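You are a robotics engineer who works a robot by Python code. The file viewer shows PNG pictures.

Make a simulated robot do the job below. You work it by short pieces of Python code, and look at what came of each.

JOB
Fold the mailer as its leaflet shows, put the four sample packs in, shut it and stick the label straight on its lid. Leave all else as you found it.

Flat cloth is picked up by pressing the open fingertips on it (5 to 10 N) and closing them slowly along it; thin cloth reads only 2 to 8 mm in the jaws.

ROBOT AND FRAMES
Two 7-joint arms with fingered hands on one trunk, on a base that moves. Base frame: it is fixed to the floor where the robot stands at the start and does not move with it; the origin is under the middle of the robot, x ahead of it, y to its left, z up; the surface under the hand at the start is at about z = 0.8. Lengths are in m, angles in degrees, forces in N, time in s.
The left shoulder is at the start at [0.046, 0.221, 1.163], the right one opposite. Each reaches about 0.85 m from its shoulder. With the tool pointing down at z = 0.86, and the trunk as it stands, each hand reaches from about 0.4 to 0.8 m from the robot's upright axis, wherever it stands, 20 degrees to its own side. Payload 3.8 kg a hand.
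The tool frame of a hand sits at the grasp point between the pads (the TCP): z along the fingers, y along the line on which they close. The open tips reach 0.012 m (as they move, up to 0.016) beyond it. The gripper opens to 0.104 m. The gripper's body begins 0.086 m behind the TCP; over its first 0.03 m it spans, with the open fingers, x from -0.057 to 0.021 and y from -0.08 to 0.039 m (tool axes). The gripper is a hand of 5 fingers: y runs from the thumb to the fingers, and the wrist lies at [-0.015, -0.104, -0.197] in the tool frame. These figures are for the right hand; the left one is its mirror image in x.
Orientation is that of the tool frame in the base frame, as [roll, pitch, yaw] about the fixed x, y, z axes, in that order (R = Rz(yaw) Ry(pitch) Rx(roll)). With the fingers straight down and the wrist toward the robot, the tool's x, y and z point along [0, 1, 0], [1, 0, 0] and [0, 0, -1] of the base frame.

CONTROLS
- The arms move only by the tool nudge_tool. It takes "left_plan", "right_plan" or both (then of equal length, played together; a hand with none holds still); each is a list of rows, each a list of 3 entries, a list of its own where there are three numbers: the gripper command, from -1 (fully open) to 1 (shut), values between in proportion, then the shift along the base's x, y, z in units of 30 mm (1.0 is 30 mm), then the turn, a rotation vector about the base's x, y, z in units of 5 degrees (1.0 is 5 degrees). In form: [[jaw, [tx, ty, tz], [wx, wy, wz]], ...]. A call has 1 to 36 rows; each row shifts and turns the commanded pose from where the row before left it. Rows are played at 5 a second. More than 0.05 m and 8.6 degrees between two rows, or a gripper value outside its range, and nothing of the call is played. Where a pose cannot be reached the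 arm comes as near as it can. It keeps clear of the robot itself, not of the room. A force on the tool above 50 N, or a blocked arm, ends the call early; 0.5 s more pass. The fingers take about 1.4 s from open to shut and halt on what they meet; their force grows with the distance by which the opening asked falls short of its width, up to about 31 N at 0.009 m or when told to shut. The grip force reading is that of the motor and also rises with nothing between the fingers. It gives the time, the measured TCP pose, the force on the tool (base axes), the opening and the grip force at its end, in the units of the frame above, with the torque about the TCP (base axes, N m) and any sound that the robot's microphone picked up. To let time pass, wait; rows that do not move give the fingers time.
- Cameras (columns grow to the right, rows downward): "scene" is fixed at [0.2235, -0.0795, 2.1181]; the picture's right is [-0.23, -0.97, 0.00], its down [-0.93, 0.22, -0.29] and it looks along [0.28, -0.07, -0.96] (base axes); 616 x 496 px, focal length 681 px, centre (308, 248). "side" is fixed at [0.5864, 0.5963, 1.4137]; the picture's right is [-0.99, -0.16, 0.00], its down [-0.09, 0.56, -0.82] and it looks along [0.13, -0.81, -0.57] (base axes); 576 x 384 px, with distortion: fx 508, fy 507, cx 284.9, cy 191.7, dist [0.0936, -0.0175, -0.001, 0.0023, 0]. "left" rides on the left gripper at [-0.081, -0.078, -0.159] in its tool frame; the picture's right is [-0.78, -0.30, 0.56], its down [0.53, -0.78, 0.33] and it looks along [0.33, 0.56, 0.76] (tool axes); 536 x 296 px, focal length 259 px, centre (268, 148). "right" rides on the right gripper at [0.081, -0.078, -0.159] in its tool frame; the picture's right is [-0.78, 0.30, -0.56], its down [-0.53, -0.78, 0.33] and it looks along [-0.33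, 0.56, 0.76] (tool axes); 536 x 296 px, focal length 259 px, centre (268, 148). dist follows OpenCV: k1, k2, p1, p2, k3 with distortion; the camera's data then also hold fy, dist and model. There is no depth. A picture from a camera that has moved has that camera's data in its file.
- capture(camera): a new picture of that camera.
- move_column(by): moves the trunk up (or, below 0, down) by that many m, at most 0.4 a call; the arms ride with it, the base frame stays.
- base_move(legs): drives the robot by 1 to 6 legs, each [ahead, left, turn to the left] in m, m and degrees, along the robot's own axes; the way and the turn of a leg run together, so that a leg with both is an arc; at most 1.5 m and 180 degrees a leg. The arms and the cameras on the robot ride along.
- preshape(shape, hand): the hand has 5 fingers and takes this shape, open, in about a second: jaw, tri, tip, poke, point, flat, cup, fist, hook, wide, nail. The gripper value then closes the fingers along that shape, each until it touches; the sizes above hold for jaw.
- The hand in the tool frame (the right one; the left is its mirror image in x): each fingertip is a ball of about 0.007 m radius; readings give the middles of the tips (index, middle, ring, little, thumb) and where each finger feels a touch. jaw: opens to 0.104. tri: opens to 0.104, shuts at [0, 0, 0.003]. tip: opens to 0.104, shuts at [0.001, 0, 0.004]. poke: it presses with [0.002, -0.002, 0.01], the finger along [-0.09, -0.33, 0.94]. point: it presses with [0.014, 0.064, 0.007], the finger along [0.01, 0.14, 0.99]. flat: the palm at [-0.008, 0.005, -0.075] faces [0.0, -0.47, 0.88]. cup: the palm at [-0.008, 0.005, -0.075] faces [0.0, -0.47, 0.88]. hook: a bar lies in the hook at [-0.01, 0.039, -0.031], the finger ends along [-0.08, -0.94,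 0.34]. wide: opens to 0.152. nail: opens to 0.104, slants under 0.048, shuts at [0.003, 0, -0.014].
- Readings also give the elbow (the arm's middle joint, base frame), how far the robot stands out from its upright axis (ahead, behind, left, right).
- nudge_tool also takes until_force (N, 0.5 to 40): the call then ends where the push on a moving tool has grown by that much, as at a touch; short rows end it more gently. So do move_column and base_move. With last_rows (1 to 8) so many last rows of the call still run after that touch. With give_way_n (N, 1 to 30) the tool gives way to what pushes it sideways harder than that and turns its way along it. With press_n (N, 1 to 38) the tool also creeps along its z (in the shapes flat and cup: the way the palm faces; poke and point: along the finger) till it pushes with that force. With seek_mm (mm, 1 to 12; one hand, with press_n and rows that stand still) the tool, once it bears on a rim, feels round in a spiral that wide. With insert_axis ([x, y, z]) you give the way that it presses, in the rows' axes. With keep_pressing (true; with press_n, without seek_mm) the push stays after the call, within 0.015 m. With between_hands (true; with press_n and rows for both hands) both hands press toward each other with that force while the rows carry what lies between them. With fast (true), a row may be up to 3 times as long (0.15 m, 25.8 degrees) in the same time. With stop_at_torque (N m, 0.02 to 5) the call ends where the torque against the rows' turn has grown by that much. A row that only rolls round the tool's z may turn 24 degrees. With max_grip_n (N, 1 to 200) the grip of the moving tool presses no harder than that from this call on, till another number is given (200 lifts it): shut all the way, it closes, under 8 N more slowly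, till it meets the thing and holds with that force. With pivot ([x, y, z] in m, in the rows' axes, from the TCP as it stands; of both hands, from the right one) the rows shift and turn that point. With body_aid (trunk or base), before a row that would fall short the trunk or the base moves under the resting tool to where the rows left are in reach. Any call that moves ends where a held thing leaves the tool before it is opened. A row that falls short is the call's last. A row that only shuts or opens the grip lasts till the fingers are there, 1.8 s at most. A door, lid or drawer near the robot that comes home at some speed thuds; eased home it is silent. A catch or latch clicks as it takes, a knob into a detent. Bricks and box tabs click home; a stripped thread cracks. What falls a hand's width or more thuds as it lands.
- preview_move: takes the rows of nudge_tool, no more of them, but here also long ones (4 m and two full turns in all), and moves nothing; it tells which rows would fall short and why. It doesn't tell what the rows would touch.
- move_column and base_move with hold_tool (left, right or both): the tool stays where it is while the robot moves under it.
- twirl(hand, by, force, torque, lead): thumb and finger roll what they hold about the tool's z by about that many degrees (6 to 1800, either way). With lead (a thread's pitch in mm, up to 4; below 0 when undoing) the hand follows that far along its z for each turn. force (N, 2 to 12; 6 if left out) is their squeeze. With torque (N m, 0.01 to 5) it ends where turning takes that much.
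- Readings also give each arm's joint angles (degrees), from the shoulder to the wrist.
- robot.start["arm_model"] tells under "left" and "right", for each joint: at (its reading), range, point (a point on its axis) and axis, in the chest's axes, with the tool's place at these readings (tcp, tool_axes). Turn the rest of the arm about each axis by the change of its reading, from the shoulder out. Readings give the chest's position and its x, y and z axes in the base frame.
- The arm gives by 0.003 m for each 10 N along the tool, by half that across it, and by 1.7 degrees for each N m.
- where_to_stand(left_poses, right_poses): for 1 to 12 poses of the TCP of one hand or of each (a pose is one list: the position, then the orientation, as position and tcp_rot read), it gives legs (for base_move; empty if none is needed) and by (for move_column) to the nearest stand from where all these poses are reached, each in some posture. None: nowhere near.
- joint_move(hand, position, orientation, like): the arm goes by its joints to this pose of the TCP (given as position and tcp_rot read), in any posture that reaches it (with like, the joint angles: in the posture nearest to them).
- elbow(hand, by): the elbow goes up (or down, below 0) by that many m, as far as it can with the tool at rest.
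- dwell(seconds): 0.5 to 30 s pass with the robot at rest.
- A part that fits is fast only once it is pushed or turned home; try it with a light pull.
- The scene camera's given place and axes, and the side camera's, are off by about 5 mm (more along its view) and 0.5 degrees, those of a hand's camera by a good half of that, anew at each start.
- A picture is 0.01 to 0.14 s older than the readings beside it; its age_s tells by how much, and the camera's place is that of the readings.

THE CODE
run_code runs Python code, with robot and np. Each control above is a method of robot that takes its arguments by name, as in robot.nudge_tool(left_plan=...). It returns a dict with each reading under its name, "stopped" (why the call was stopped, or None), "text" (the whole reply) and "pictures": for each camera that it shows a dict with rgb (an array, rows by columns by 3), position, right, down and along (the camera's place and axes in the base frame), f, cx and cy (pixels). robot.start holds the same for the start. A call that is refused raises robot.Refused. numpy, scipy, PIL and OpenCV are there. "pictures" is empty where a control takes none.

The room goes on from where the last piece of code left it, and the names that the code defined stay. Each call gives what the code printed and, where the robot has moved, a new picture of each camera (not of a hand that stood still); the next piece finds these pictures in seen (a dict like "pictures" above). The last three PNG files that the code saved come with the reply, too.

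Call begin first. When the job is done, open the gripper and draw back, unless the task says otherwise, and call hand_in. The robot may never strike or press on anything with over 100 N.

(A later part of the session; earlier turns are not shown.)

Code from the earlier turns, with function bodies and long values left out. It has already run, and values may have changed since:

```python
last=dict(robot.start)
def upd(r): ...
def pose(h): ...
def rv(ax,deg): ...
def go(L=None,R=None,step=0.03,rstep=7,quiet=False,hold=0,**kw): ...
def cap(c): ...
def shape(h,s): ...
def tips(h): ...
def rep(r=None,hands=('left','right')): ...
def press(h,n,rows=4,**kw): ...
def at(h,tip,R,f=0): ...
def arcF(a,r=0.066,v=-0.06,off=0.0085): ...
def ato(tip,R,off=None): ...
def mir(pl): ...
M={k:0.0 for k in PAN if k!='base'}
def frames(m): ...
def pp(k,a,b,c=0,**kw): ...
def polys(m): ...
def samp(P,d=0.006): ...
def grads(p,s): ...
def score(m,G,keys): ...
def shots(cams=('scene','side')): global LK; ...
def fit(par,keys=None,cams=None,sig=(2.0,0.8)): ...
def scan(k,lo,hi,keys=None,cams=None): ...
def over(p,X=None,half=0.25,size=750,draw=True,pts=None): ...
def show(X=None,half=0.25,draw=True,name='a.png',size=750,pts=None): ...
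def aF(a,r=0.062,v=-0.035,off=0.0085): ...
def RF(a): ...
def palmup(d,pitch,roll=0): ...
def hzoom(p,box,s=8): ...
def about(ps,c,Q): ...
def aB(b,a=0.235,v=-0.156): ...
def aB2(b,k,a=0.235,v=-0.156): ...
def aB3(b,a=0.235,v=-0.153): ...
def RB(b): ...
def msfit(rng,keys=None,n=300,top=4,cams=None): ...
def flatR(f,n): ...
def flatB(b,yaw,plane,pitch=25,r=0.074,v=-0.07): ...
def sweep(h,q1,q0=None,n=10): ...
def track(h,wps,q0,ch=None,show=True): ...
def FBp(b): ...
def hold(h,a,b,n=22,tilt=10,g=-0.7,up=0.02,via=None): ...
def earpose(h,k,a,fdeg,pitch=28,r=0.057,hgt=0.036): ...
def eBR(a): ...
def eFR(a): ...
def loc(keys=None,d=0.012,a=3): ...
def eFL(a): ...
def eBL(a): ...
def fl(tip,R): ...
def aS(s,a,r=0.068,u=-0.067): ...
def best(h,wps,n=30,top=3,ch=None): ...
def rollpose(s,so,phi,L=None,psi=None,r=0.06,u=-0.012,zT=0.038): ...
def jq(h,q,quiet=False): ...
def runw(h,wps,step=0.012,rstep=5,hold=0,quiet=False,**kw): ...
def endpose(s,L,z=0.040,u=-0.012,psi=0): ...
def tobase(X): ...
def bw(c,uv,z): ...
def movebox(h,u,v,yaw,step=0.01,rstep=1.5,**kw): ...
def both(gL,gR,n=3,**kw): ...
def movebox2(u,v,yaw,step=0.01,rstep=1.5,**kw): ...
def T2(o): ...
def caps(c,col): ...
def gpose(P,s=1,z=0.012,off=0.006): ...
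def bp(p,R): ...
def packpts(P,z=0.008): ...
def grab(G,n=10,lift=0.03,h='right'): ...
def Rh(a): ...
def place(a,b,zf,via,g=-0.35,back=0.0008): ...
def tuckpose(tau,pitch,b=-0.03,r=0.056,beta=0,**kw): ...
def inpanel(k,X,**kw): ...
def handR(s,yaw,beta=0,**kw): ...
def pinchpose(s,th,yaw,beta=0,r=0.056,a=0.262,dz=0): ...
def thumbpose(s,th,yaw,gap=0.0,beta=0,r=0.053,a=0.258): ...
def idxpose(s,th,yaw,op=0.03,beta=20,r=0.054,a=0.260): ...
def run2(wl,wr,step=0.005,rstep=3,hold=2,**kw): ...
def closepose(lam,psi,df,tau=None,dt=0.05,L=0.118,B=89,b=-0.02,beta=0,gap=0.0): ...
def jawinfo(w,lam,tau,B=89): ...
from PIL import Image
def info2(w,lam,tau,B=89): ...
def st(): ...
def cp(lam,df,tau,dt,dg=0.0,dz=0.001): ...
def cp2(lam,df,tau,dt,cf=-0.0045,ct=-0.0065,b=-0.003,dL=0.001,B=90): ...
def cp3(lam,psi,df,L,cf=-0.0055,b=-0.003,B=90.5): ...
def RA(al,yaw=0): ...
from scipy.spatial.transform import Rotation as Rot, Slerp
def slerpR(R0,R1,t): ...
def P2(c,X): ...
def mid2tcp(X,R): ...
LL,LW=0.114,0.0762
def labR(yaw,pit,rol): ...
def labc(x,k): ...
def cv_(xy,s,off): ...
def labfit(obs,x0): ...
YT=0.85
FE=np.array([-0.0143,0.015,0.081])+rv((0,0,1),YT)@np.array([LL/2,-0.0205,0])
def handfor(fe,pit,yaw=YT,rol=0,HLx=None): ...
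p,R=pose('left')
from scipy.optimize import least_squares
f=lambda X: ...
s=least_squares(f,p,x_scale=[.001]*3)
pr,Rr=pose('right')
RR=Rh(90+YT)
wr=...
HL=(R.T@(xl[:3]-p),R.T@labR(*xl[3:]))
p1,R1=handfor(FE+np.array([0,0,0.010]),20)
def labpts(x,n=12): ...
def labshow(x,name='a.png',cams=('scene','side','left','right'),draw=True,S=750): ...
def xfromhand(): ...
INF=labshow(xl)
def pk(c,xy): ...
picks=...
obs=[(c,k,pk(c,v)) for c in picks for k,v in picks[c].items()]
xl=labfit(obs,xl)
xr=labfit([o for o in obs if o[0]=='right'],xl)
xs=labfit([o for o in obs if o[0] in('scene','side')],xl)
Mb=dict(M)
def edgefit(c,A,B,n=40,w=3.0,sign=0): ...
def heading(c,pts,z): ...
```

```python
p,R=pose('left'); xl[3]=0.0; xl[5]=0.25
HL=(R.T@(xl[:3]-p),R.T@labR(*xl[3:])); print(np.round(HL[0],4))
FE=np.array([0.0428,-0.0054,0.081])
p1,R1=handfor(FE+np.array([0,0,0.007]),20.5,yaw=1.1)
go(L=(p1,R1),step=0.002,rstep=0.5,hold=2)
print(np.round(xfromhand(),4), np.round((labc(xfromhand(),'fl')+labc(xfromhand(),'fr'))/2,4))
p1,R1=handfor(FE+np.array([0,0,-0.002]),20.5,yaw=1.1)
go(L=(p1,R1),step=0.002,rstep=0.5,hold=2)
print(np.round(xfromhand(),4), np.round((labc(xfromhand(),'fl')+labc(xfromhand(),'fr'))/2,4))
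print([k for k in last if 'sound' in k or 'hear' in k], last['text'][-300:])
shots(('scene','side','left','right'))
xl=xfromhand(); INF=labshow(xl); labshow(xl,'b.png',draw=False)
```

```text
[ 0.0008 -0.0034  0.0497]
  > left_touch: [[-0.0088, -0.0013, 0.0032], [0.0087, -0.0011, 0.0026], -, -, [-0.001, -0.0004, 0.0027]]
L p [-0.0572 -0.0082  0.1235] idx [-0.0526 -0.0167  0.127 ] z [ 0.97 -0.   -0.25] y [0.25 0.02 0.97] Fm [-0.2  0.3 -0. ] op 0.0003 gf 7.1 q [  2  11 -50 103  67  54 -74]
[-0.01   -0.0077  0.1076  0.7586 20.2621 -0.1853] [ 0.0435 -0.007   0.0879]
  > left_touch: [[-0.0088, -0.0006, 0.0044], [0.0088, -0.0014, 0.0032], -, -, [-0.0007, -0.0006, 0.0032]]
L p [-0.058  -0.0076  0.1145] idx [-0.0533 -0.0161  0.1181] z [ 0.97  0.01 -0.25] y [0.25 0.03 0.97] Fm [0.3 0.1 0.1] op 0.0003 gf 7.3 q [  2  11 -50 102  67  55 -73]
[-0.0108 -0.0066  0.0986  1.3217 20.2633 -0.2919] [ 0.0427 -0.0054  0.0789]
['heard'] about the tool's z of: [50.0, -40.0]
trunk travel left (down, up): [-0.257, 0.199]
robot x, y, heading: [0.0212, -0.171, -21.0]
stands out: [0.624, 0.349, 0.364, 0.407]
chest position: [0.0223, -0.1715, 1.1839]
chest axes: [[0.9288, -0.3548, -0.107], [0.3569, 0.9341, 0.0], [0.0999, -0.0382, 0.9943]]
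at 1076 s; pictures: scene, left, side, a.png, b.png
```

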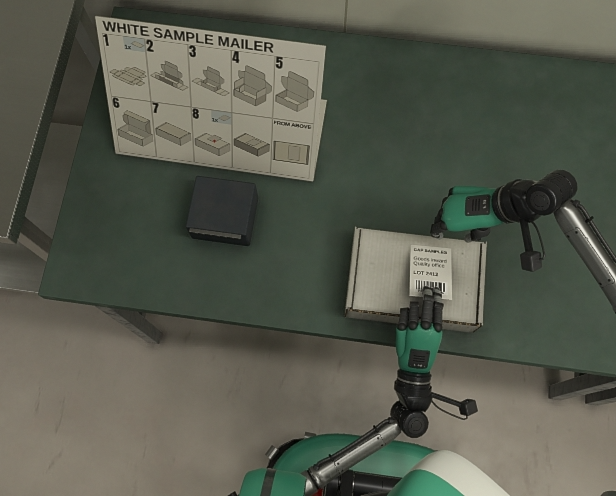

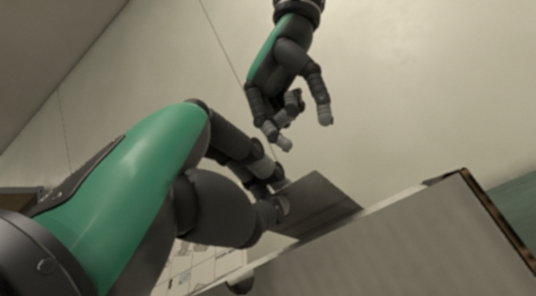

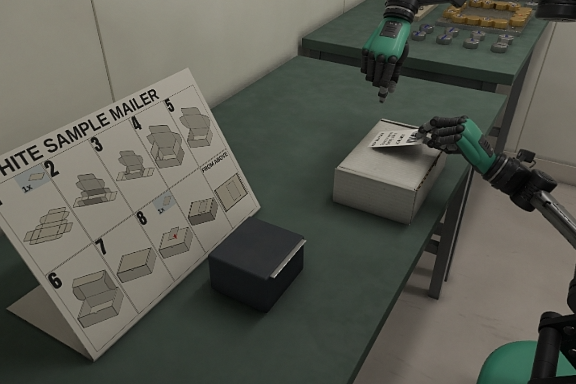

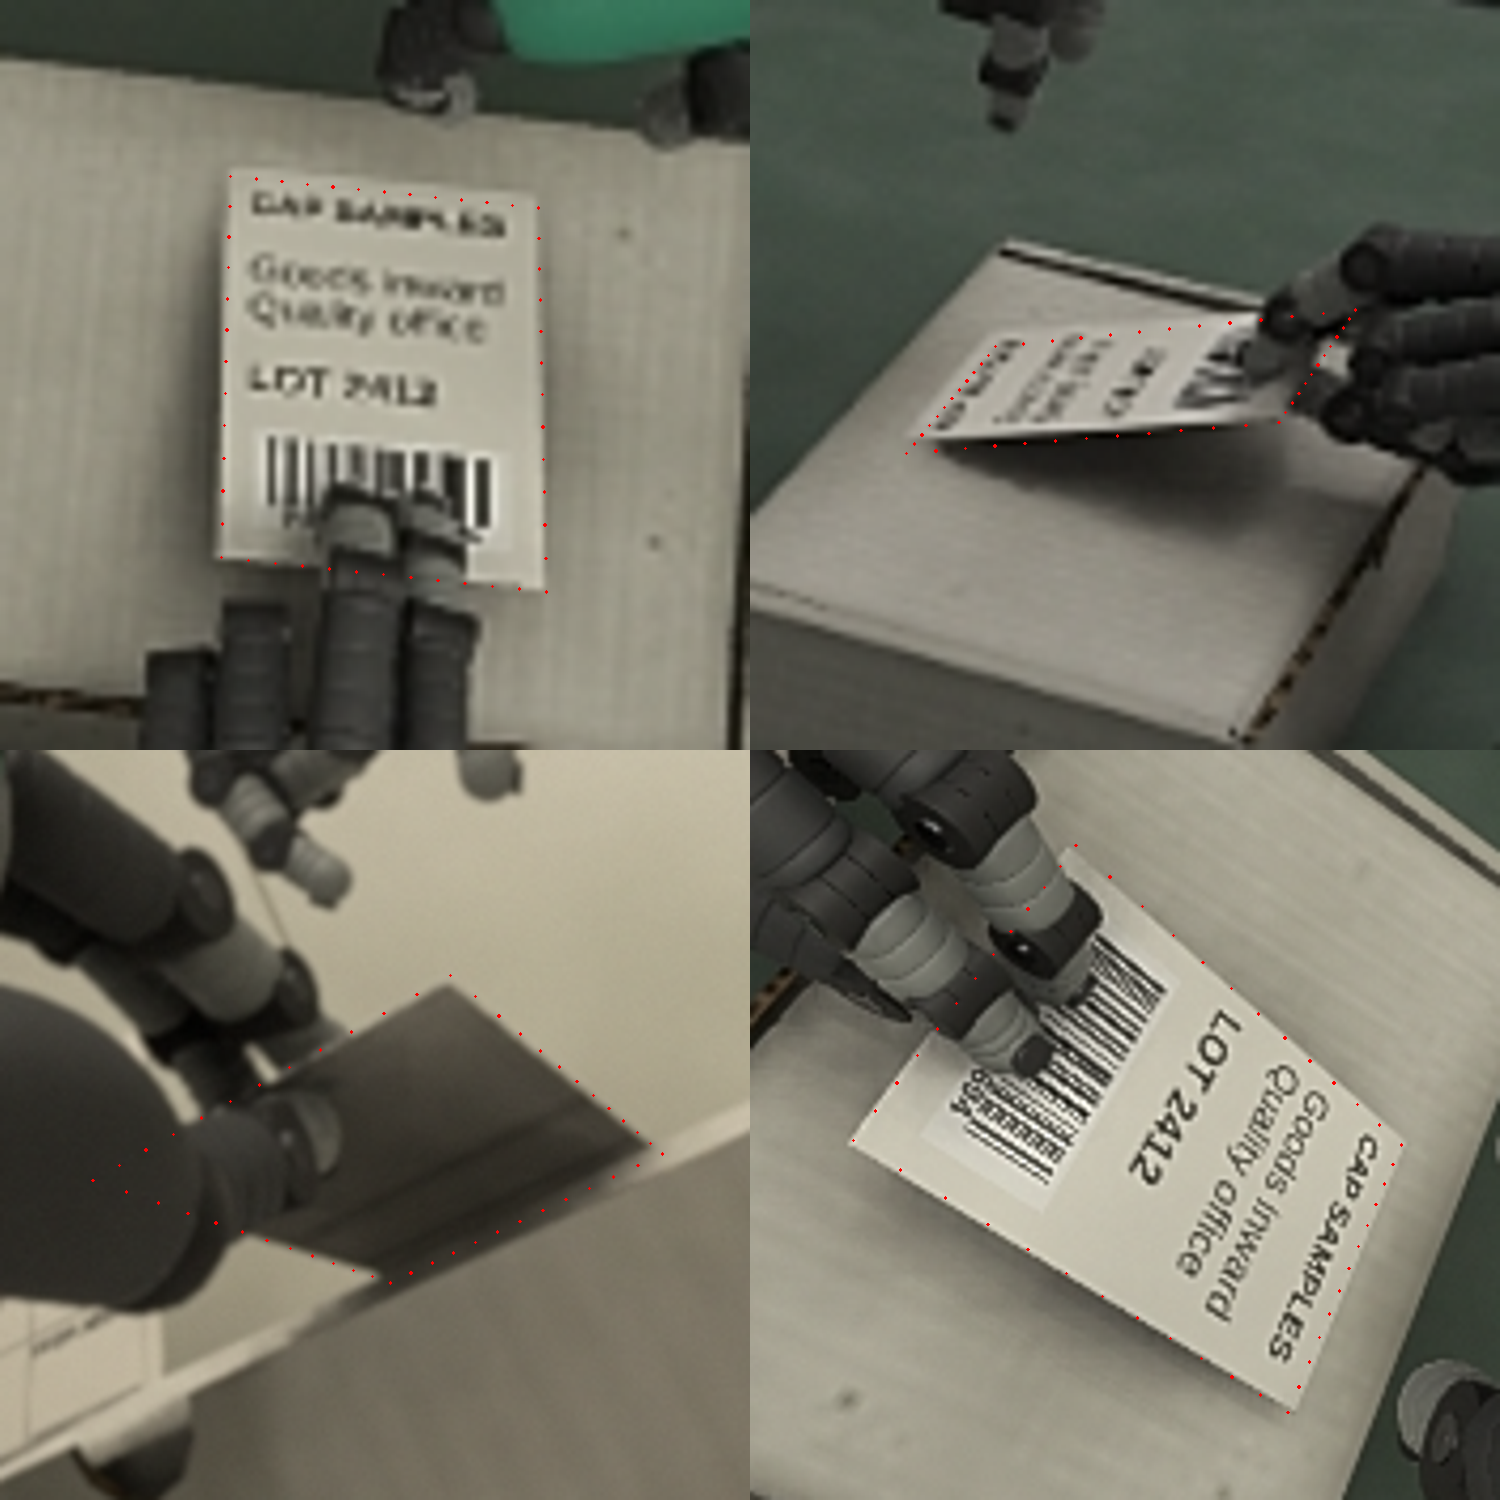

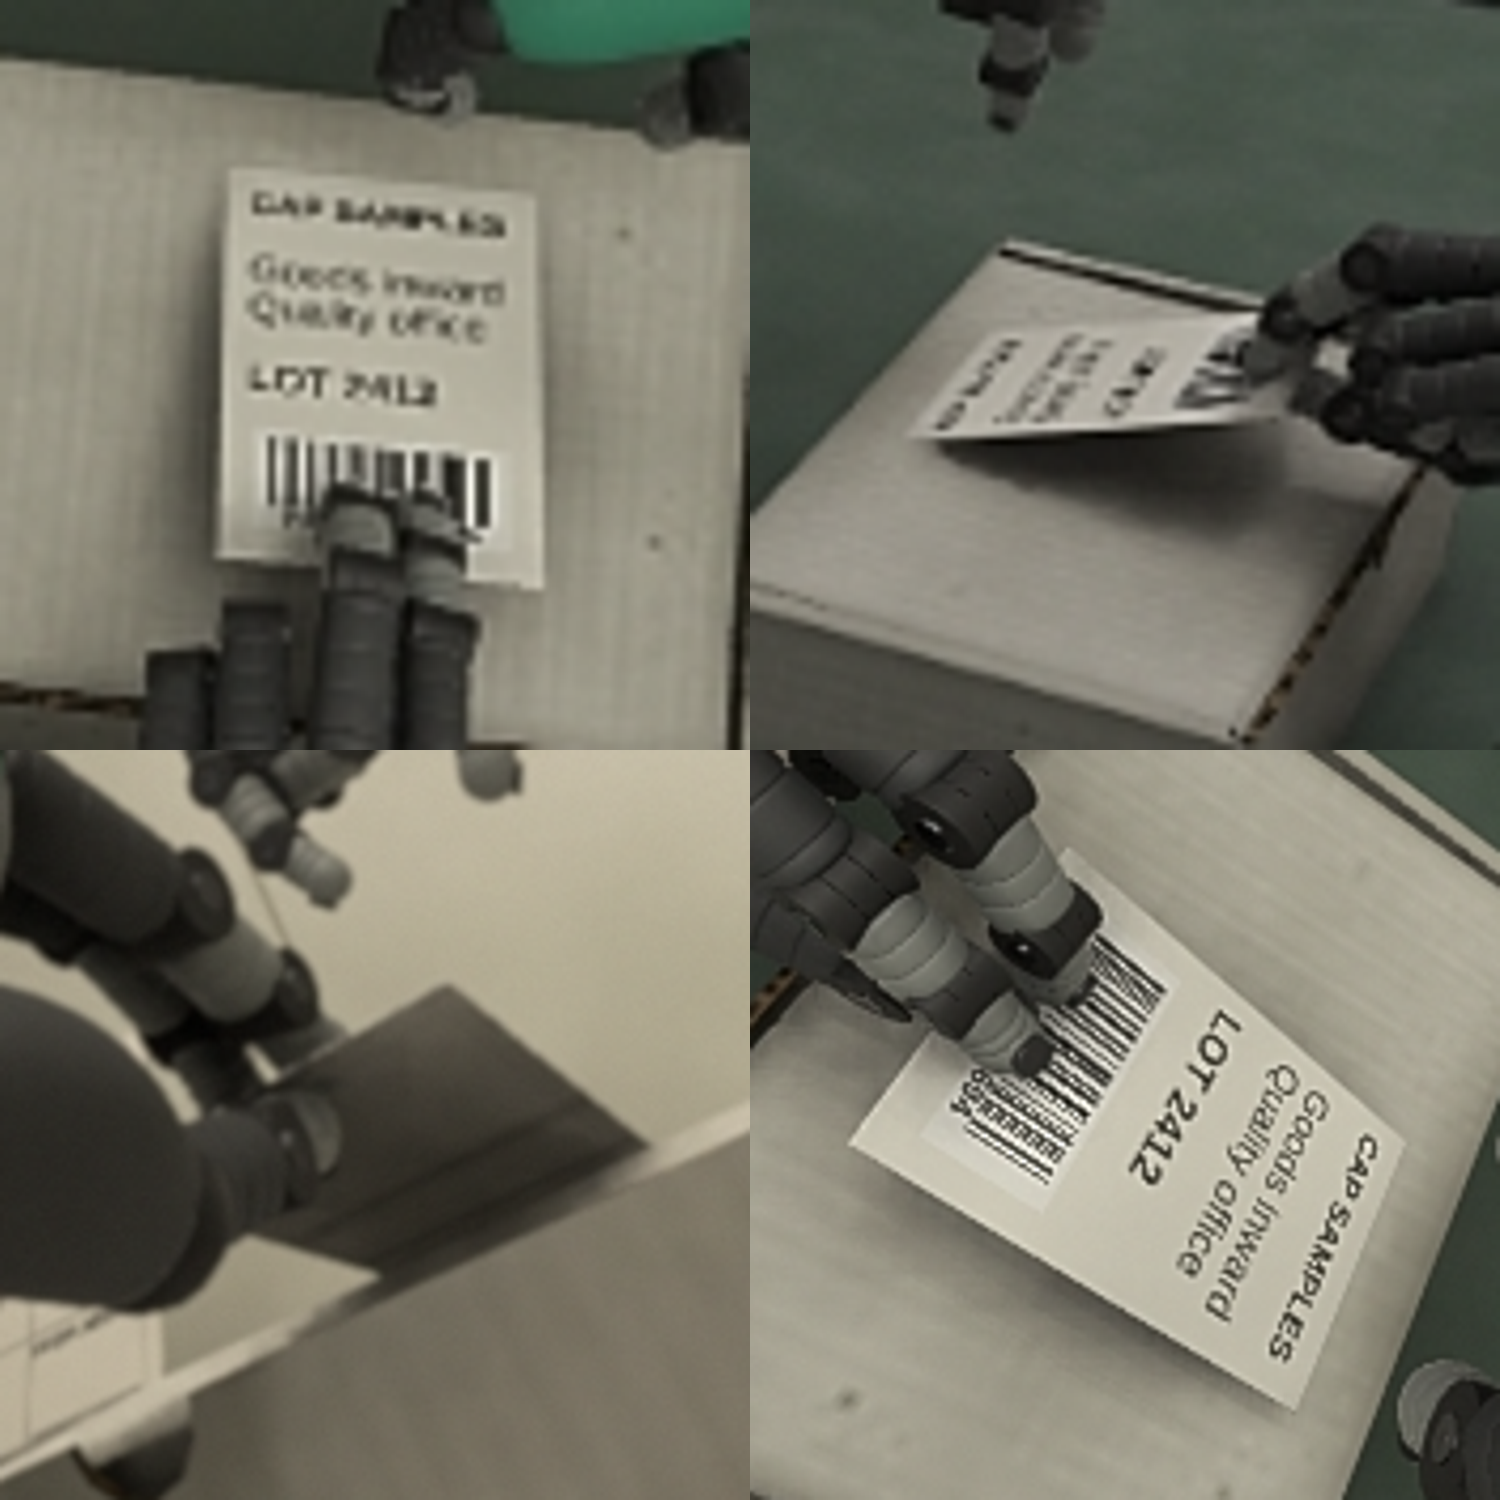

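```python
picks={'scene':{'fl':(229,169),'fr':(535,195),'nr':(544,589),'nl':(217,557)},'side':{'fl':(910,436),'fr':(995,333)},
'left':{'nr':(447,984),'fr':(651,1146),'fl':(380,1275)},'right':{'nr':(848,1142),'nl':(1067,847),'fl':(1408,1143),'fr':(1296,1411)}}
obs=[(c,k,pk(c,v)) for c in picks for k,v in picks[c].items()]
xl=labfit(obs,xl)
xr=labfit([o for o in obs if o[0]=='right'],xl)
xs=labfit([o for o in obs if o[0] in('scene','side')],xl)
for x in (xl,xr,xs): print('far edge',np.round((labc(x,'fl')+labc(x,'fr'))/2,4))
print(last['heard'])
def heading(c,pts,z):
    X=np.array([bw(LK[c],q,z) for q in pts])[:,:2]
    for _ in range(3):
        m=X.mean(0); d=np.linalg.svd(X-m)[2][0]; r=(X-m)@np.array([-d[1],d[0]]); X=X[np.abs(r)<=max(2*r.std(),1e-4)]
    a=np.degrees(np.arctan2(d[1],d[0])); return round((a+45)%90-45,2),np.round(m,4),len(X),round(r.std()*1e3,2)
for c,x in [('scene',xs),('right',xr)]:
    try:
        print(c,'hinge',heading(c,edgefit(c,pp('lid',0.157,-0.09 if c=='right' else 0.01,0),pp('lid',0.157,0.10,0)),0.081))
        a,b=labc(x,'fl'),labc(x,'fr')
        print(c,'label far',heading(c,edgefit(c,a+(b-a)*.05,a+(b-a)*.95,w=2.0),0.081))
    except Exception as e: print(c,e)
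```

```text
[-0.0109 -0.0061  0.0994  1.6115 17.9046 -0.4706] res [-0.   0.3  0.3  0.8  0.   0.9  0.3  0.9 -0.7  1.4 -0.2  0.8  1.1 -0.2  0.4 -0.8  0.7 -0.5  0.4 -0.7  0.7 -0.5  0.1 -0.7  0.4 -0.4]
[-0.011  -0.0066  0.099   1.5754 17.7432 -0.4979] res [-0.1 -0.   0.2  0.1 -0.2 -0.2  0.1  0.1]
[-0.0112 -0.0051  0.1041  1.7041 19.0193 -0.2035] res [-0.3 -0.1  0.1  0.4  0.1  0.1  0.2 -0.  -0.4  0.2 -0.  -0.3]
far edge [ 0.0433 -0.0046  0.0819]
far edge [ 0.0433 -0.0051  0.0816]
far edge [ 0.0427 -0.0035  0.0855]
click, click
scene hinge (np.float64(0.63), array([0.0645, 0.0711]), 40, np.float64(0.29))
scene label far (np.float64(1.96), array([ 0.045 , -0.0063]), 36, np.float64(0.32))
right hinge (np.float64(0.77), array([0.0627, 0.0181]), 37, np.float64(0.06))
right label far (np.float64(2.05), array([ 0.0431, -0.005 ]), 37, np.float64(0.07))
at 1076 s; pictures: none, as the robot has not moved
```

```python
print('heard' in last['text'])
p,R=pose('left')
PC=np.array([0,-0.0008,0.003])   # pinch centre in the tool frame
pc=p+R@PC; fe=np.array([0.0432,-0.0048,0.0815]); rad=np.linalg.norm(pc-fe); print(pc,rad)
cen=np.array([-0.011,-0.006,0.1]); Z=rv((0,0,1),-0.95)
R2=Z@R; pc2=cen+Z@(pc-cen); fe2=cen+Z@(fe-cen)
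go(L=(pc2-R2@PC,R2),step=0.002,rstep=0.3,hold=1)
ax=rv((0,0,1),0.8)@np.array([0,1.,0])
wl=[]
for dp,da in [(1.5,5),(3.2,10),(4.5,14)]:
    pcn=fe2+rv(ax,-dp)@(pc2-fe2); Rn=rv(ax,da)@R2; wl.append((pcn-Rn@PC,Rn,1.0)); print(np.round(pcn,4))
r=runw('left',wl,step=0.002,rstep=1.5,hold=2,until_force=2.5)
print('heard' in last['text'])
shots(('scene','side','left','right'))
Rl=labR(0.8,13.4,0); xl=np.concatenate([fe2-Rl@np.array([LL/2,0,0]),[0.8,13.4,0]])
INF=labshow(xl); labshow(xl,'b.png',draw=False)
```

```text
False
[-0.0553 -0.0076  0.113 ] 0.1034053263500738
  > left_touch: [[-0.0095, -0.0011, 0.0045], [0.0077, -0.0007, 0.0023], -, -, [-0.0017, -0.0009, 0.0034]]
L p [-0.0577 -0.0066  0.1148] idx [-0.0531 -0.0152  0.1183] z [ 0.97 -0.   -0.26] y [0.26 0.02 0.97] F [-0.2 -0.2  0.3] op 0.0003 gf 7.2 q [  2  12 -50 103  68  54 -73]
[-0.0561 -0.0069  0.1104]
[-0.0569 -0.0069  0.1074]
[-0.0574 -0.0069  0.1051]
  > left_touch: [[-0.0096, -0.0014, 0.0046], [0.0088, -0.002, 0.0054], -, -, [-0.0004, -0.0024, 0.0012]]
L p [-0.0604 -0.0057  0.1065] idx [-0.0552 -0.0142  0.1089] z [ 0.88 -0.01 -0.48] y [0.48 0.02 0.88] Fm [-0.4 -0.1  0.2] op 0.0003 gf 6.2 q [  1  12 -50 111  90  50 -92]
False
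at 1080 s; pictures: scene, left, side, a.png, b.png
```

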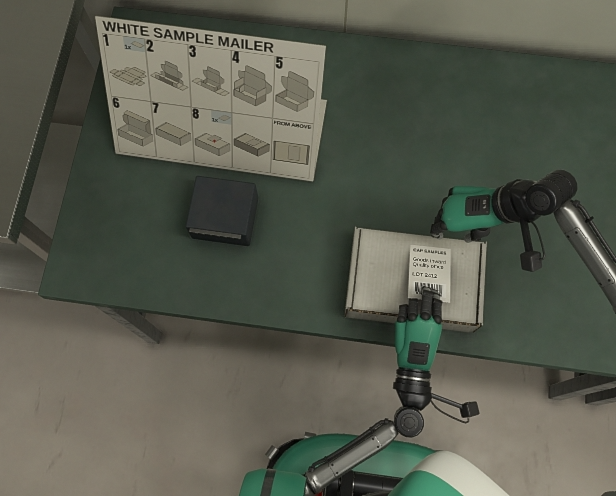

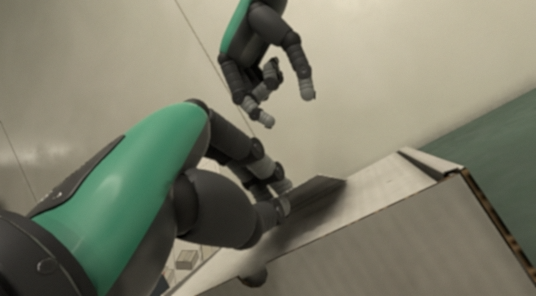

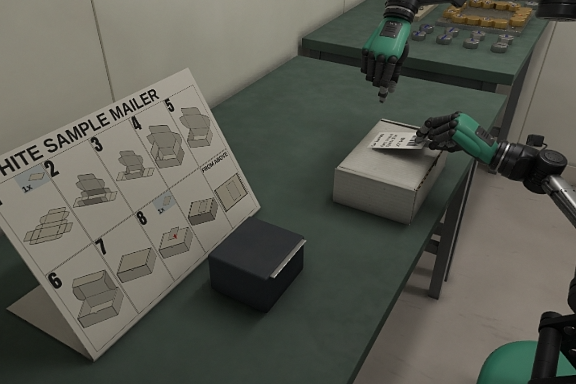

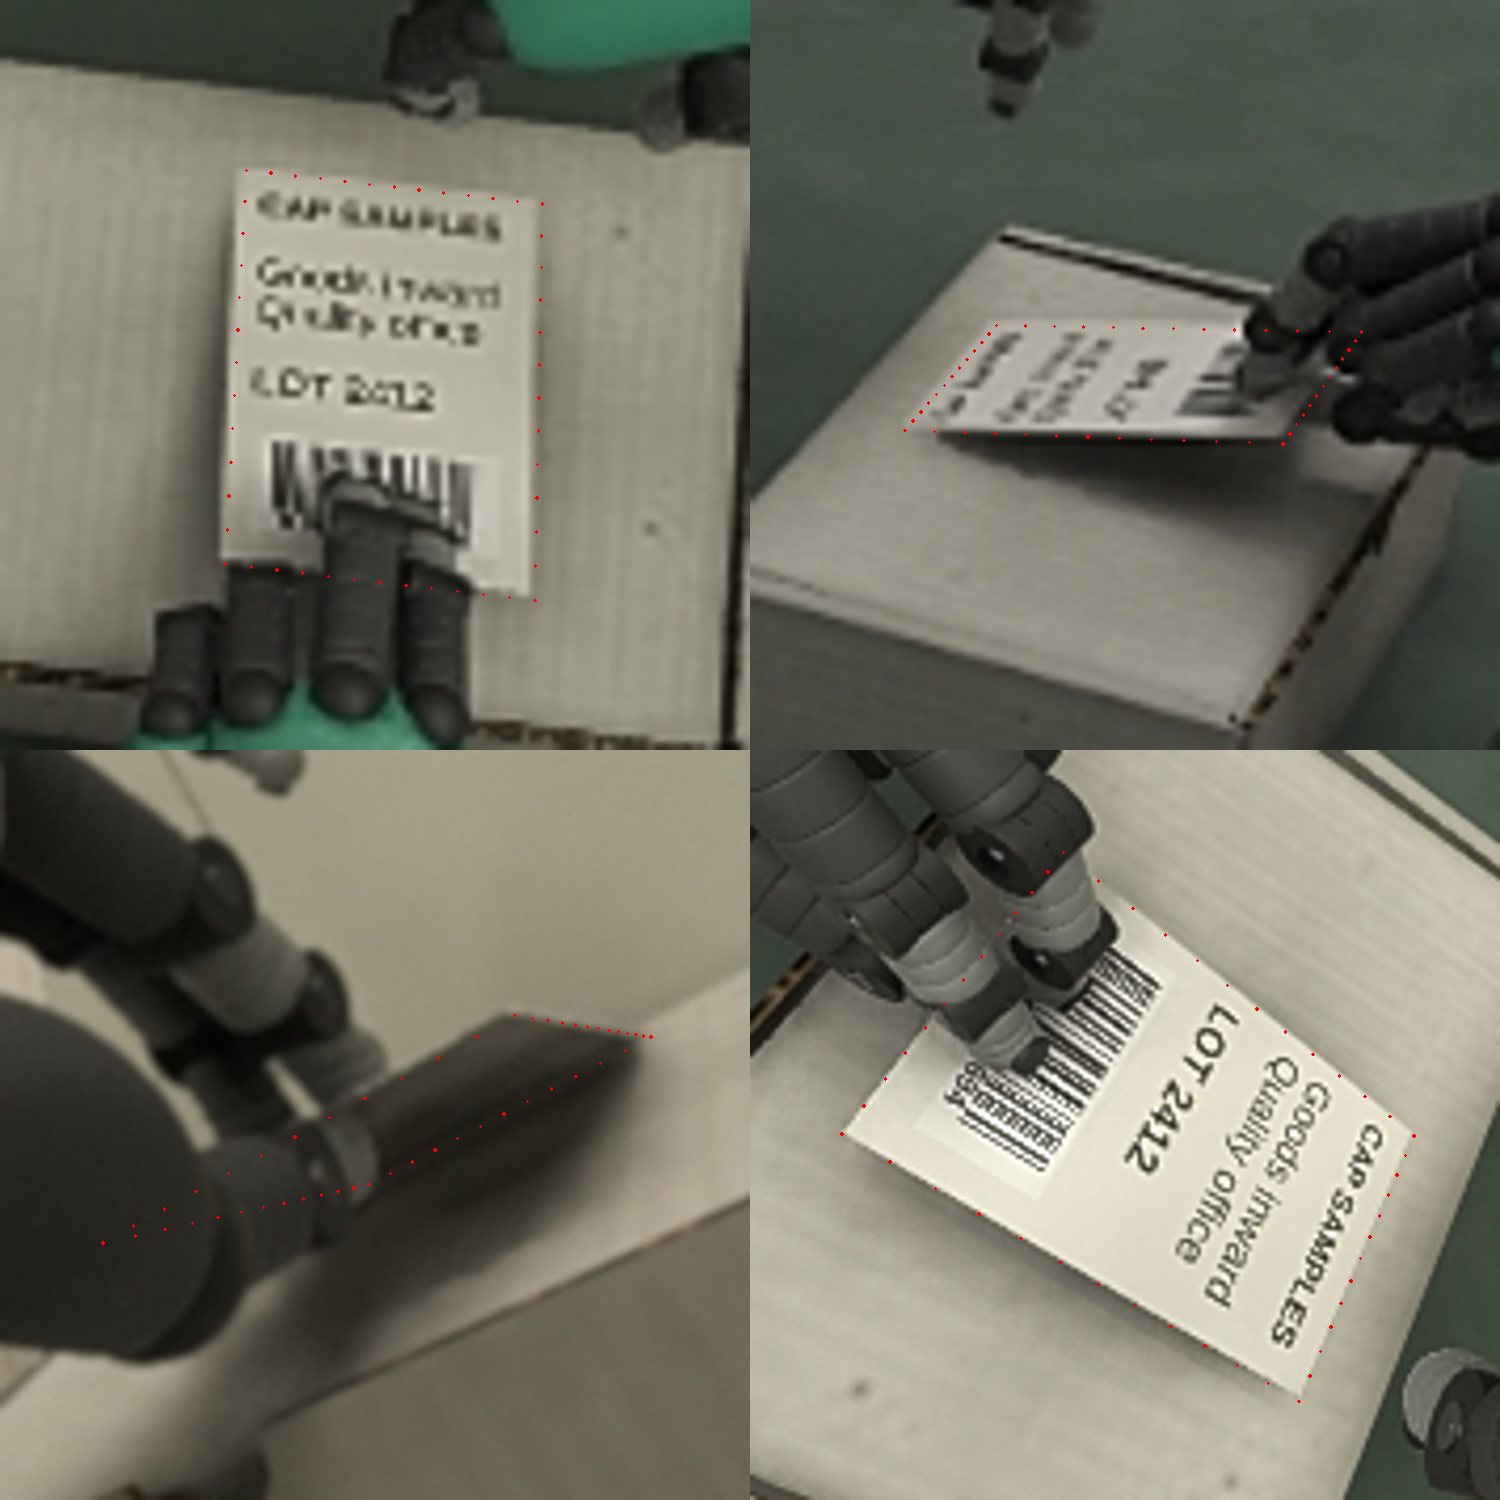

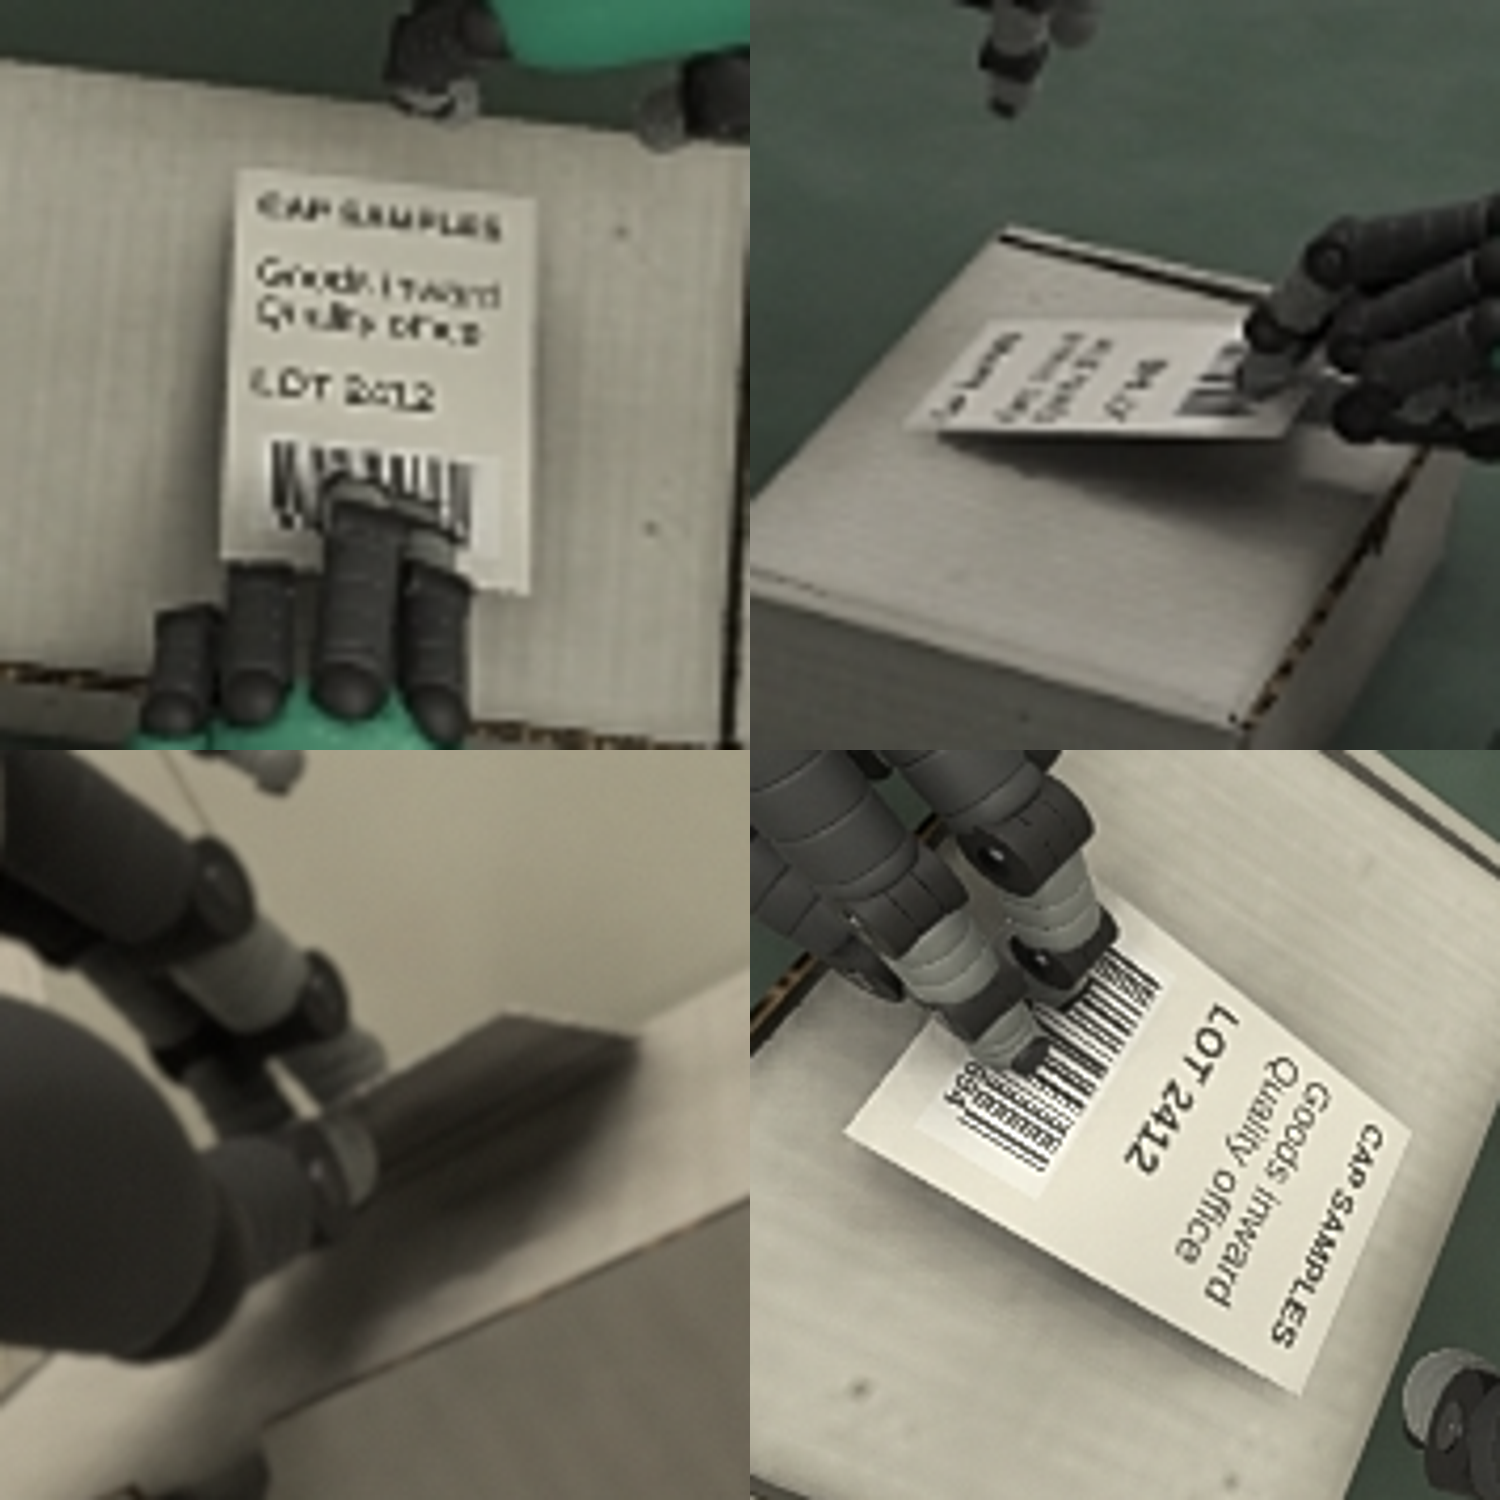

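```python
def autolab(x,c='right',edges=(('fl','fr',.05,.95),('fr','nr',.05,.95),('fl','nl',.05,.65),('nr','nl',.03,.25)),free=(0,1,2,3,4,5)):
    x=np.array(x,float)
    for it in range(2):
        D=[]
        for k1,k2,t1,t2 in edges:
            a,b=labc(x,k1),labc(x,k2); D.append((k1,k2,edgefit(c,a+(b-a)*t1,a+(b-a)*t2,w=2.0)))
        def f(z):
            y=x.copy(); y[list(free)]=z; r=[]
            for k1,k2,P in D:
                if len(P)==0: continue
                a,b=P2(c,labc(y,k1)),P2(c,labc(y,k2)); d=(b-a)/np.linalg.norm(b-a); r.append((P-a)@np.array([-d[1],d[0]]))
            return np.concatenate(r)
        s=least_squares(f,x[list(free)],x_scale=np.array([.001]*3+[1]*3)[list(free)],loss='soft_l1',f_scale=0.15); x[list(free)]=s.x
    print(c,np.round(x,4),'rms',round(np.sqrt(np.mean(s.fun**2)),2),[len(d[2]) for d in D],'far',np.round((labc(x,'fl')+labc(x,'fr'))/2,4)); return x
xr=autolab(xl)
for c,x in [('scene',xl),('right',xr)]:
    print(c,'hinge',heading(c,edgefit(c,pp('lid',0.157,-0.09 if c=='right' else 0.01,0),pp('lid',0.157,0.10,0)),0.081))
    a,b=labc(x,'fl'),labc(x,'fr')
    print(c,'label far',heading(c,edgefit(c,a+(b-a)*.05,a+(b-a)*.95,w=2.0),0.081))
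print('right lid edge',heading('right',edgefit('right',pp('lid',0.17,-0.1125,0),pp('lid',0.30,-0.1125,0),sign=0,w=2.5),0.080))
picks={'scene':{'fl':(238,169),'fr':(537,199),'nr':(530,596),'nl':(220,560)},'side':{'fl':(906,428),'fr':(988,321),'nl':(1283,436)}}
xs=labfit([(c,k,pk(c,v)) for c in picks for k,v in picks[c].items()],xl)
```

```text
right [-0.0128 -0.0061  0.0953  1.3752 14.1421  0.0069] rms 0.06 [40, 40, 40, 40] far [ 0.0425 -0.0047  0.0813]
scene hinge (np.float64(0.64), array([0.0644, 0.0711]), 40, np.float64(0.28))
scene label far (np.float64(1.2), array([ 0.0444, -0.0055]), 33, np.float64(0.29))
right hinge (np.float64(0.77), array([0.0628, 0.0222]), 39, np.float64(0.07))
right label far (np.float64(1.35), array([ 0.0426, -0.0046]), 40, np.float64(0.08))
right lid edge (np.float64(0.66), array([-0.0147, -0.0987]), 38, np.float64(0.08))
[-0.0121 -0.0044  0.0975  1.2458 13.8821 -0.2974] res [ 0.  -0.2 -0.3 -0.1  0.2 -0.2  0.1  0.1 -0.4 -0.   0.8  0.1  0.   0.1]
at 1080 s; pictures: none, as the robot has not moved
```

```python
p,R=pose('left'); pc=p+R@PC; Z=rv((0,0,1),-0.8); R2=Z@R
go(L=(pc+np.array([0,-0.0008,0])-R2@PC,R2),step=0.002,rstep=0.3,hold=2)
shots(('right',)); xr=autolab(xr)
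RR2=RR@rv((1,0,0),-1.4)
ft=np.array(last['right_fingertips']); print((RR2@ft[0]),(RR2@ft[4]))
```

```text
> left_touch: [[-0.0094, -0.0008, 0.0051], [0.0095, -0.0009, 0.0055], -, -, [-0.0006, -0.0014, 0.0016]]
L p [-0.0602 -0.0056  0.1062] idx [-0.0551 -0.0142  0.1086] z [ 0.88 -0.02 -0.48] y [0.48 0.02 0.88] Fm [-0.1  0.3  0.7] op 0.0003 gf 6.9 q [  1  12 -50 111  90  50 -92]
right [-0.0124 -0.0057  0.095   1.0748 13.8392  0.0277] rms 0.06 [40, 40, 40, 40] far [ 0.043  -0.0047  0.0814]
[-0.0008  0.0248 -0.003 ] [ 0.0008 -0.0262 -0.0028]
at 1082 s; pictures: scene, side
```

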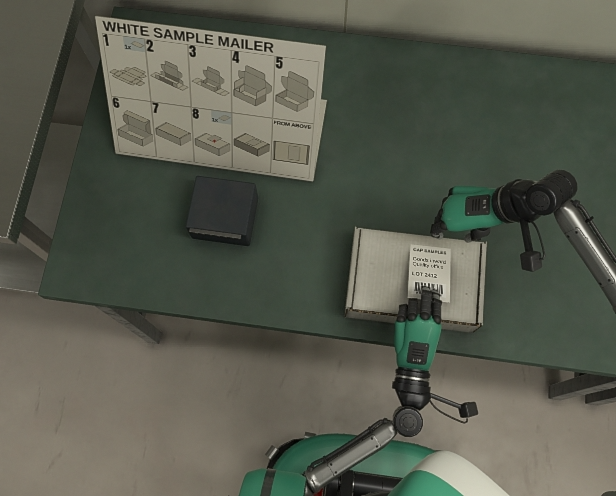

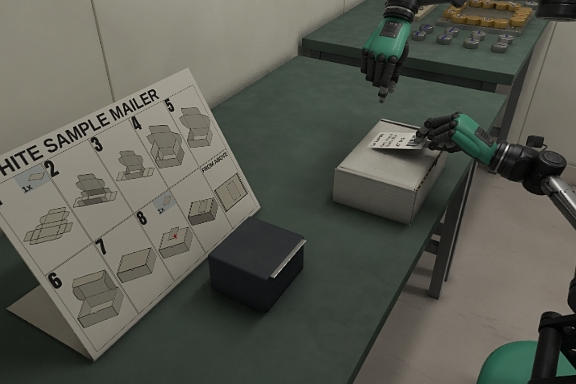

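```python
go(R=(np.array([0.036,-0.004,0.13]),RR2),step=0.015,quiet=True)
go(R=(np.array([0.035,-0.004,0.102]),RR2),step=0.006,hold=2)
print(tips('right')[[0,4]])
shots(('right',)); 
try: xr=autolab(xr,edges=(('fl','fr',.05,.3),('fl','fr',.4,.6),('fr','nr',.2,.95),('fl','nl',.1,.65)),free=(0,1,3,4))
except Exception as e: print(e)
go(R=(np.array([0.035,-0.004,0.088]),RR2),step=0.001,until_force=2.5)
r=robot.dwell(seconds=0.6); upd(r); rep(r)
print(tips('right')[[0,4]], 'heard' in last['text'])
shots(('scene','side','left','right'))
INF=labshow(xr)
```

```text
> left_touch: [[-0.0094, -0.0005, 0.0049], [0.0085, -0.0005, 0.0049], -, -, [0.0005, -0.002, 0.0004]]
R p [ 0.0341 -0.0039  0.1019] idx [0.0333 0.0208 0.099 ] z [-0.    0.03 -1.  ] y [-0.02  1.    0.03] Fm [-0.  -0.1 -0.2] op 0.0337 gf 0.1 q [ 75  23 -69  68  98 -70 -56]
[[ 0.0333  0.0208  0.099 ]
 [ 0.0351 -0.0302  0.099 ]]
right [-0.0116 -0.0064  0.095   0.7603 14.3758  0.0277] rms 0.39 [38, 40, 40, 39] far [ 0.0436 -0.0057  0.0809]
STOPPED: stopped in row 9 (right hand): the force on the tool changed by as much as was asked; the commanded pose now lies on the row's line, as far along as the tool got
  > left_touch: [[-0.0082, -0.0003, 0.0049], [0.0091, -0.0011, 0.0049], -, -, [0.0, -0.0021, 0.0006]]
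  > right_touch: [-, -, -, -, [0.0024, -0.0304, 0.012]]
R p [ 0.0362 -0.0038  0.0964] idx [0.0356 0.021  0.0935] z [-0.    0.03 -1.  ] y [-0.01  1.    0.03] F [ 0.4 -0.   0.6] op 0.0339 gf 0.0 q [ 74  23 -69  67  98 -69 -56]
  > left_touch: [[-0.008, -0.0014, 0.0051], [0.0092, -0.0008, 0.0045], -, -, [0.0002, -0.002, 0.0012]]
  > right_touch: [-, -, -, -, [0.0039, -0.0304, 0.012]]
L p [-0.0603 -0.0056  0.1062] idx [-0.0556 -0.0137  0.1078] z [ 0.88 -0.02 -0.48] y [0.48 0.02 0.88] Fm [-0.  -0.4  0.2] op 0.0003 gf 7.1 q [  1  12 -50 111  90  50 -92]
R p [ 0.0365 -0.0038  0.0963] idx [0.0358 0.021  0.0934] z [-0.    0.03 -1.  ] y [-0.01  1.    0.03] Fm [0.7 0.1 1.1] op 0.0351 gf 0.0 q [ 74  23 -69  67  98 -69 -56]
[[ 0.0358  0.021   0.0934]
 [ 0.0371 -0.03    0.0934]] False
at 1087 s; pictures: scene, right, side, a.png
```

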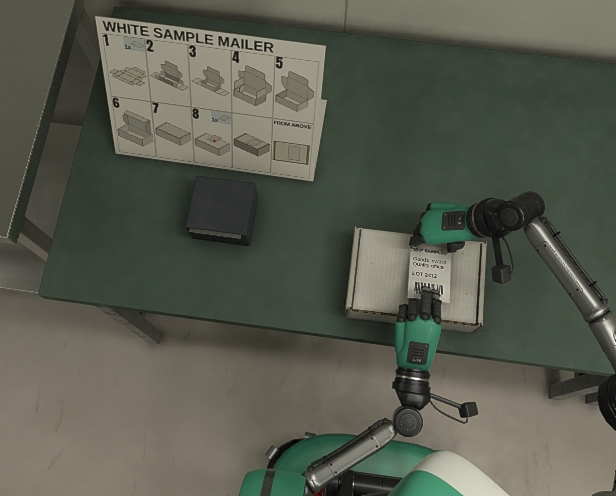

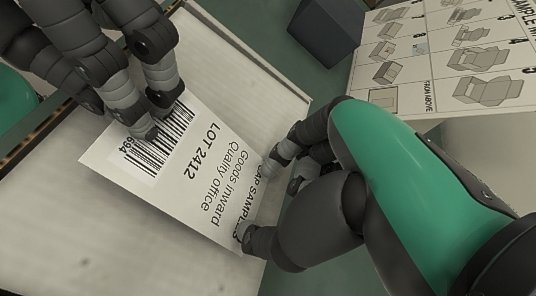

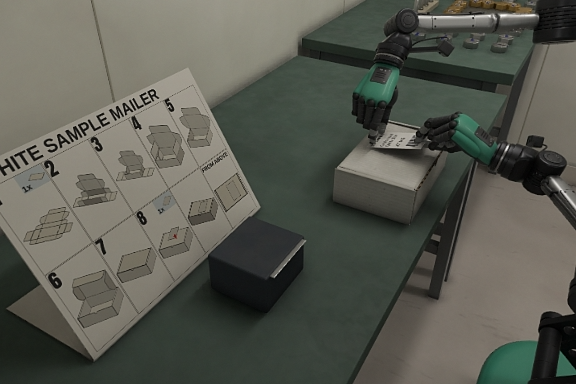

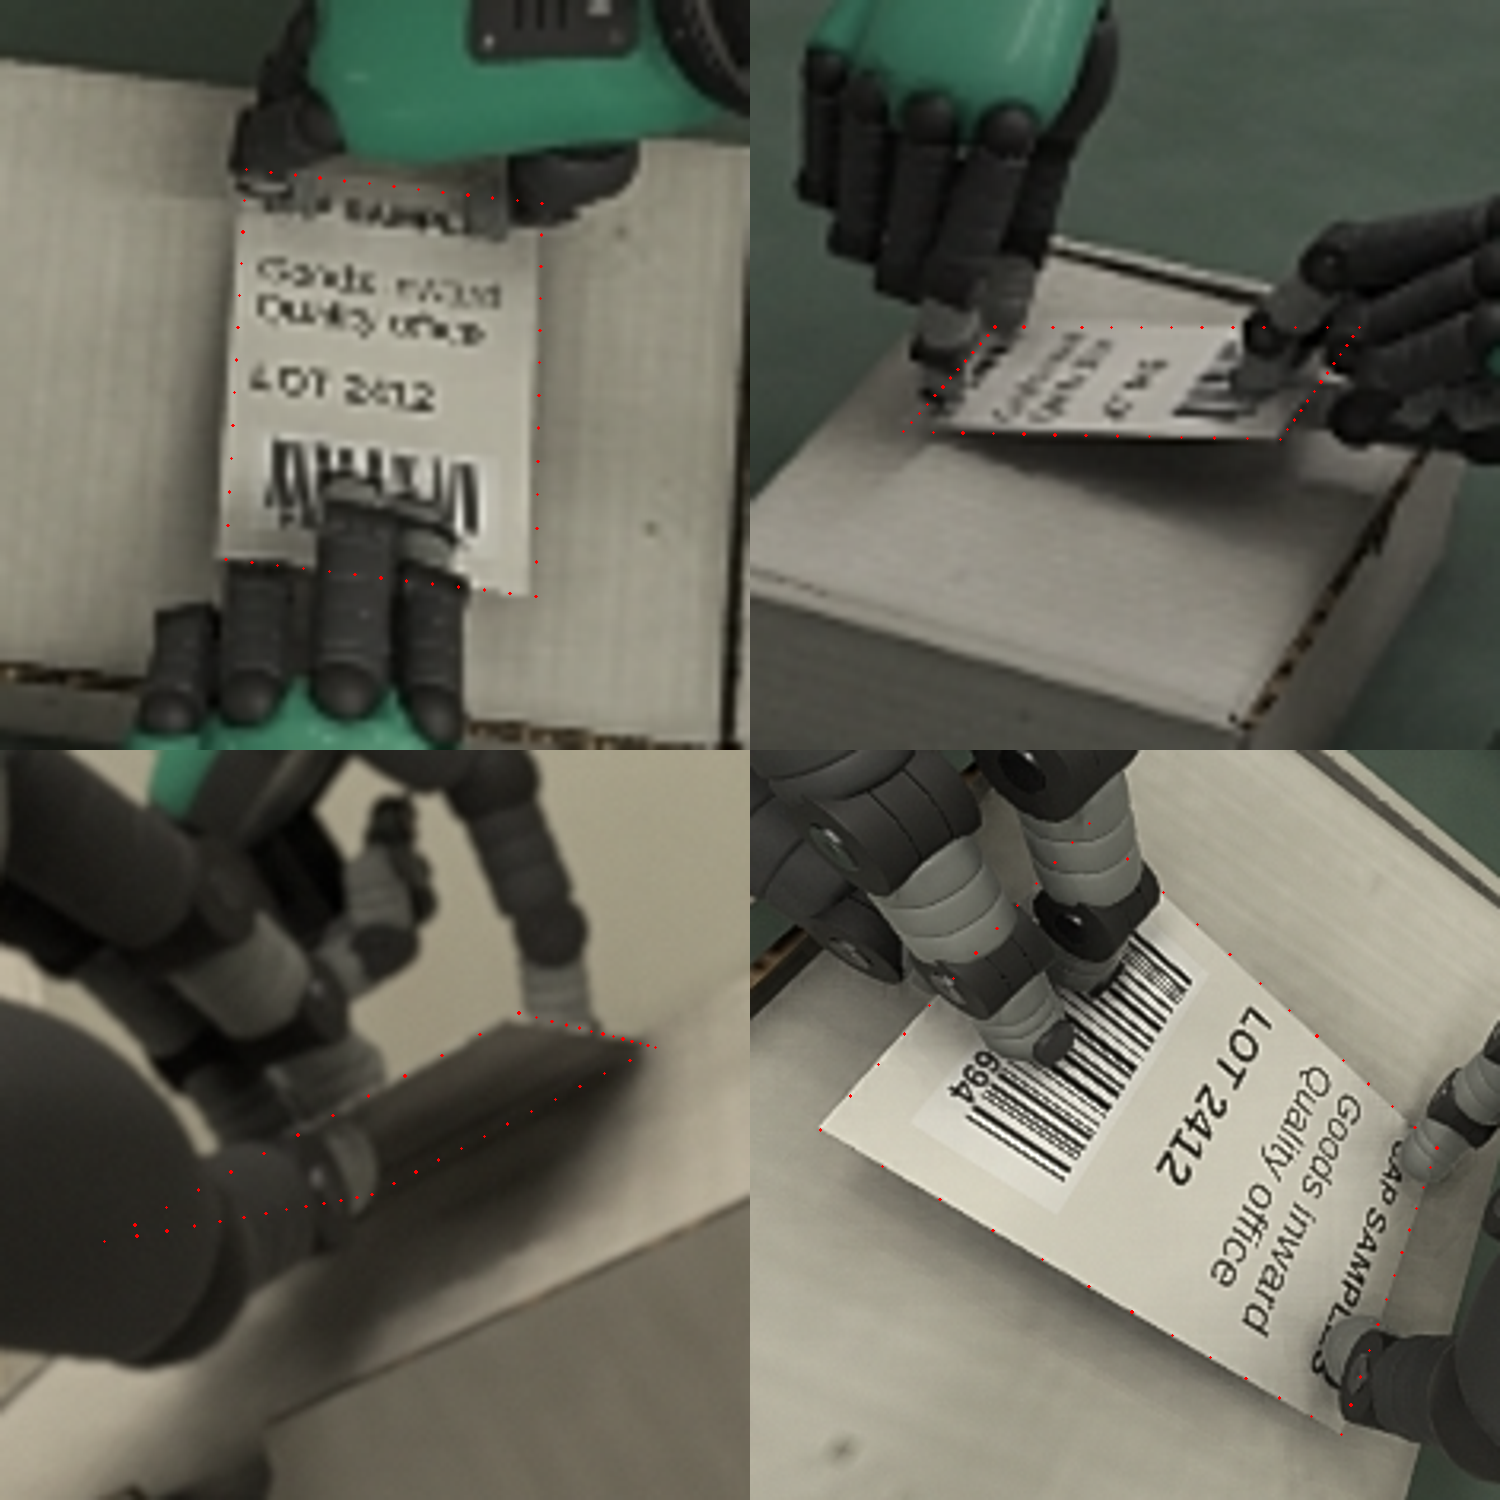

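```python
p,R=pose('right'); TC=np.array([0.003,-0.0304,0.012]); tc=p+R@TC
for a in [1.0,2.2,3.2]:
    Rn=RR@rv((1,0,0),a)
    go(R=(tc+np.array([-0.0005,0,-0.0004])-Rn@TC,Rn),step=0.001,rstep=0.8,hold=3)
    print(tips('right')[[0,4]])
    t=last['text']; 
    import re
    m=re.search(r'right_touch: \[(.)',t)
    if m and m.group(1)=='[': break
```

```text
> left_touch: [[-0.0079, -0.0008, 0.0048], [0.0092, -0.0013, 0.0052], -, -, [0.0003, -0.0021, 0.0011]]
  > right_touch: [[0.0034, 0.0277, 0.0119], -, -, -, -]
R p [ 0.0337 -0.0048  0.0961] idx [0.033  0.0199 0.0921] z [-0.   -0.02 -1.  ] y [-0.01  1.   -0.02] Fm [ 0.1 -0.5  2.7] op 0.0356 gf 0.0 q [ 75  22 -70  67  96 -70 -54]
[[ 0.033   0.0199  0.0921]
 [ 0.0337 -0.0326  0.0933]]
at 1089 s; pictures: scene, side
```

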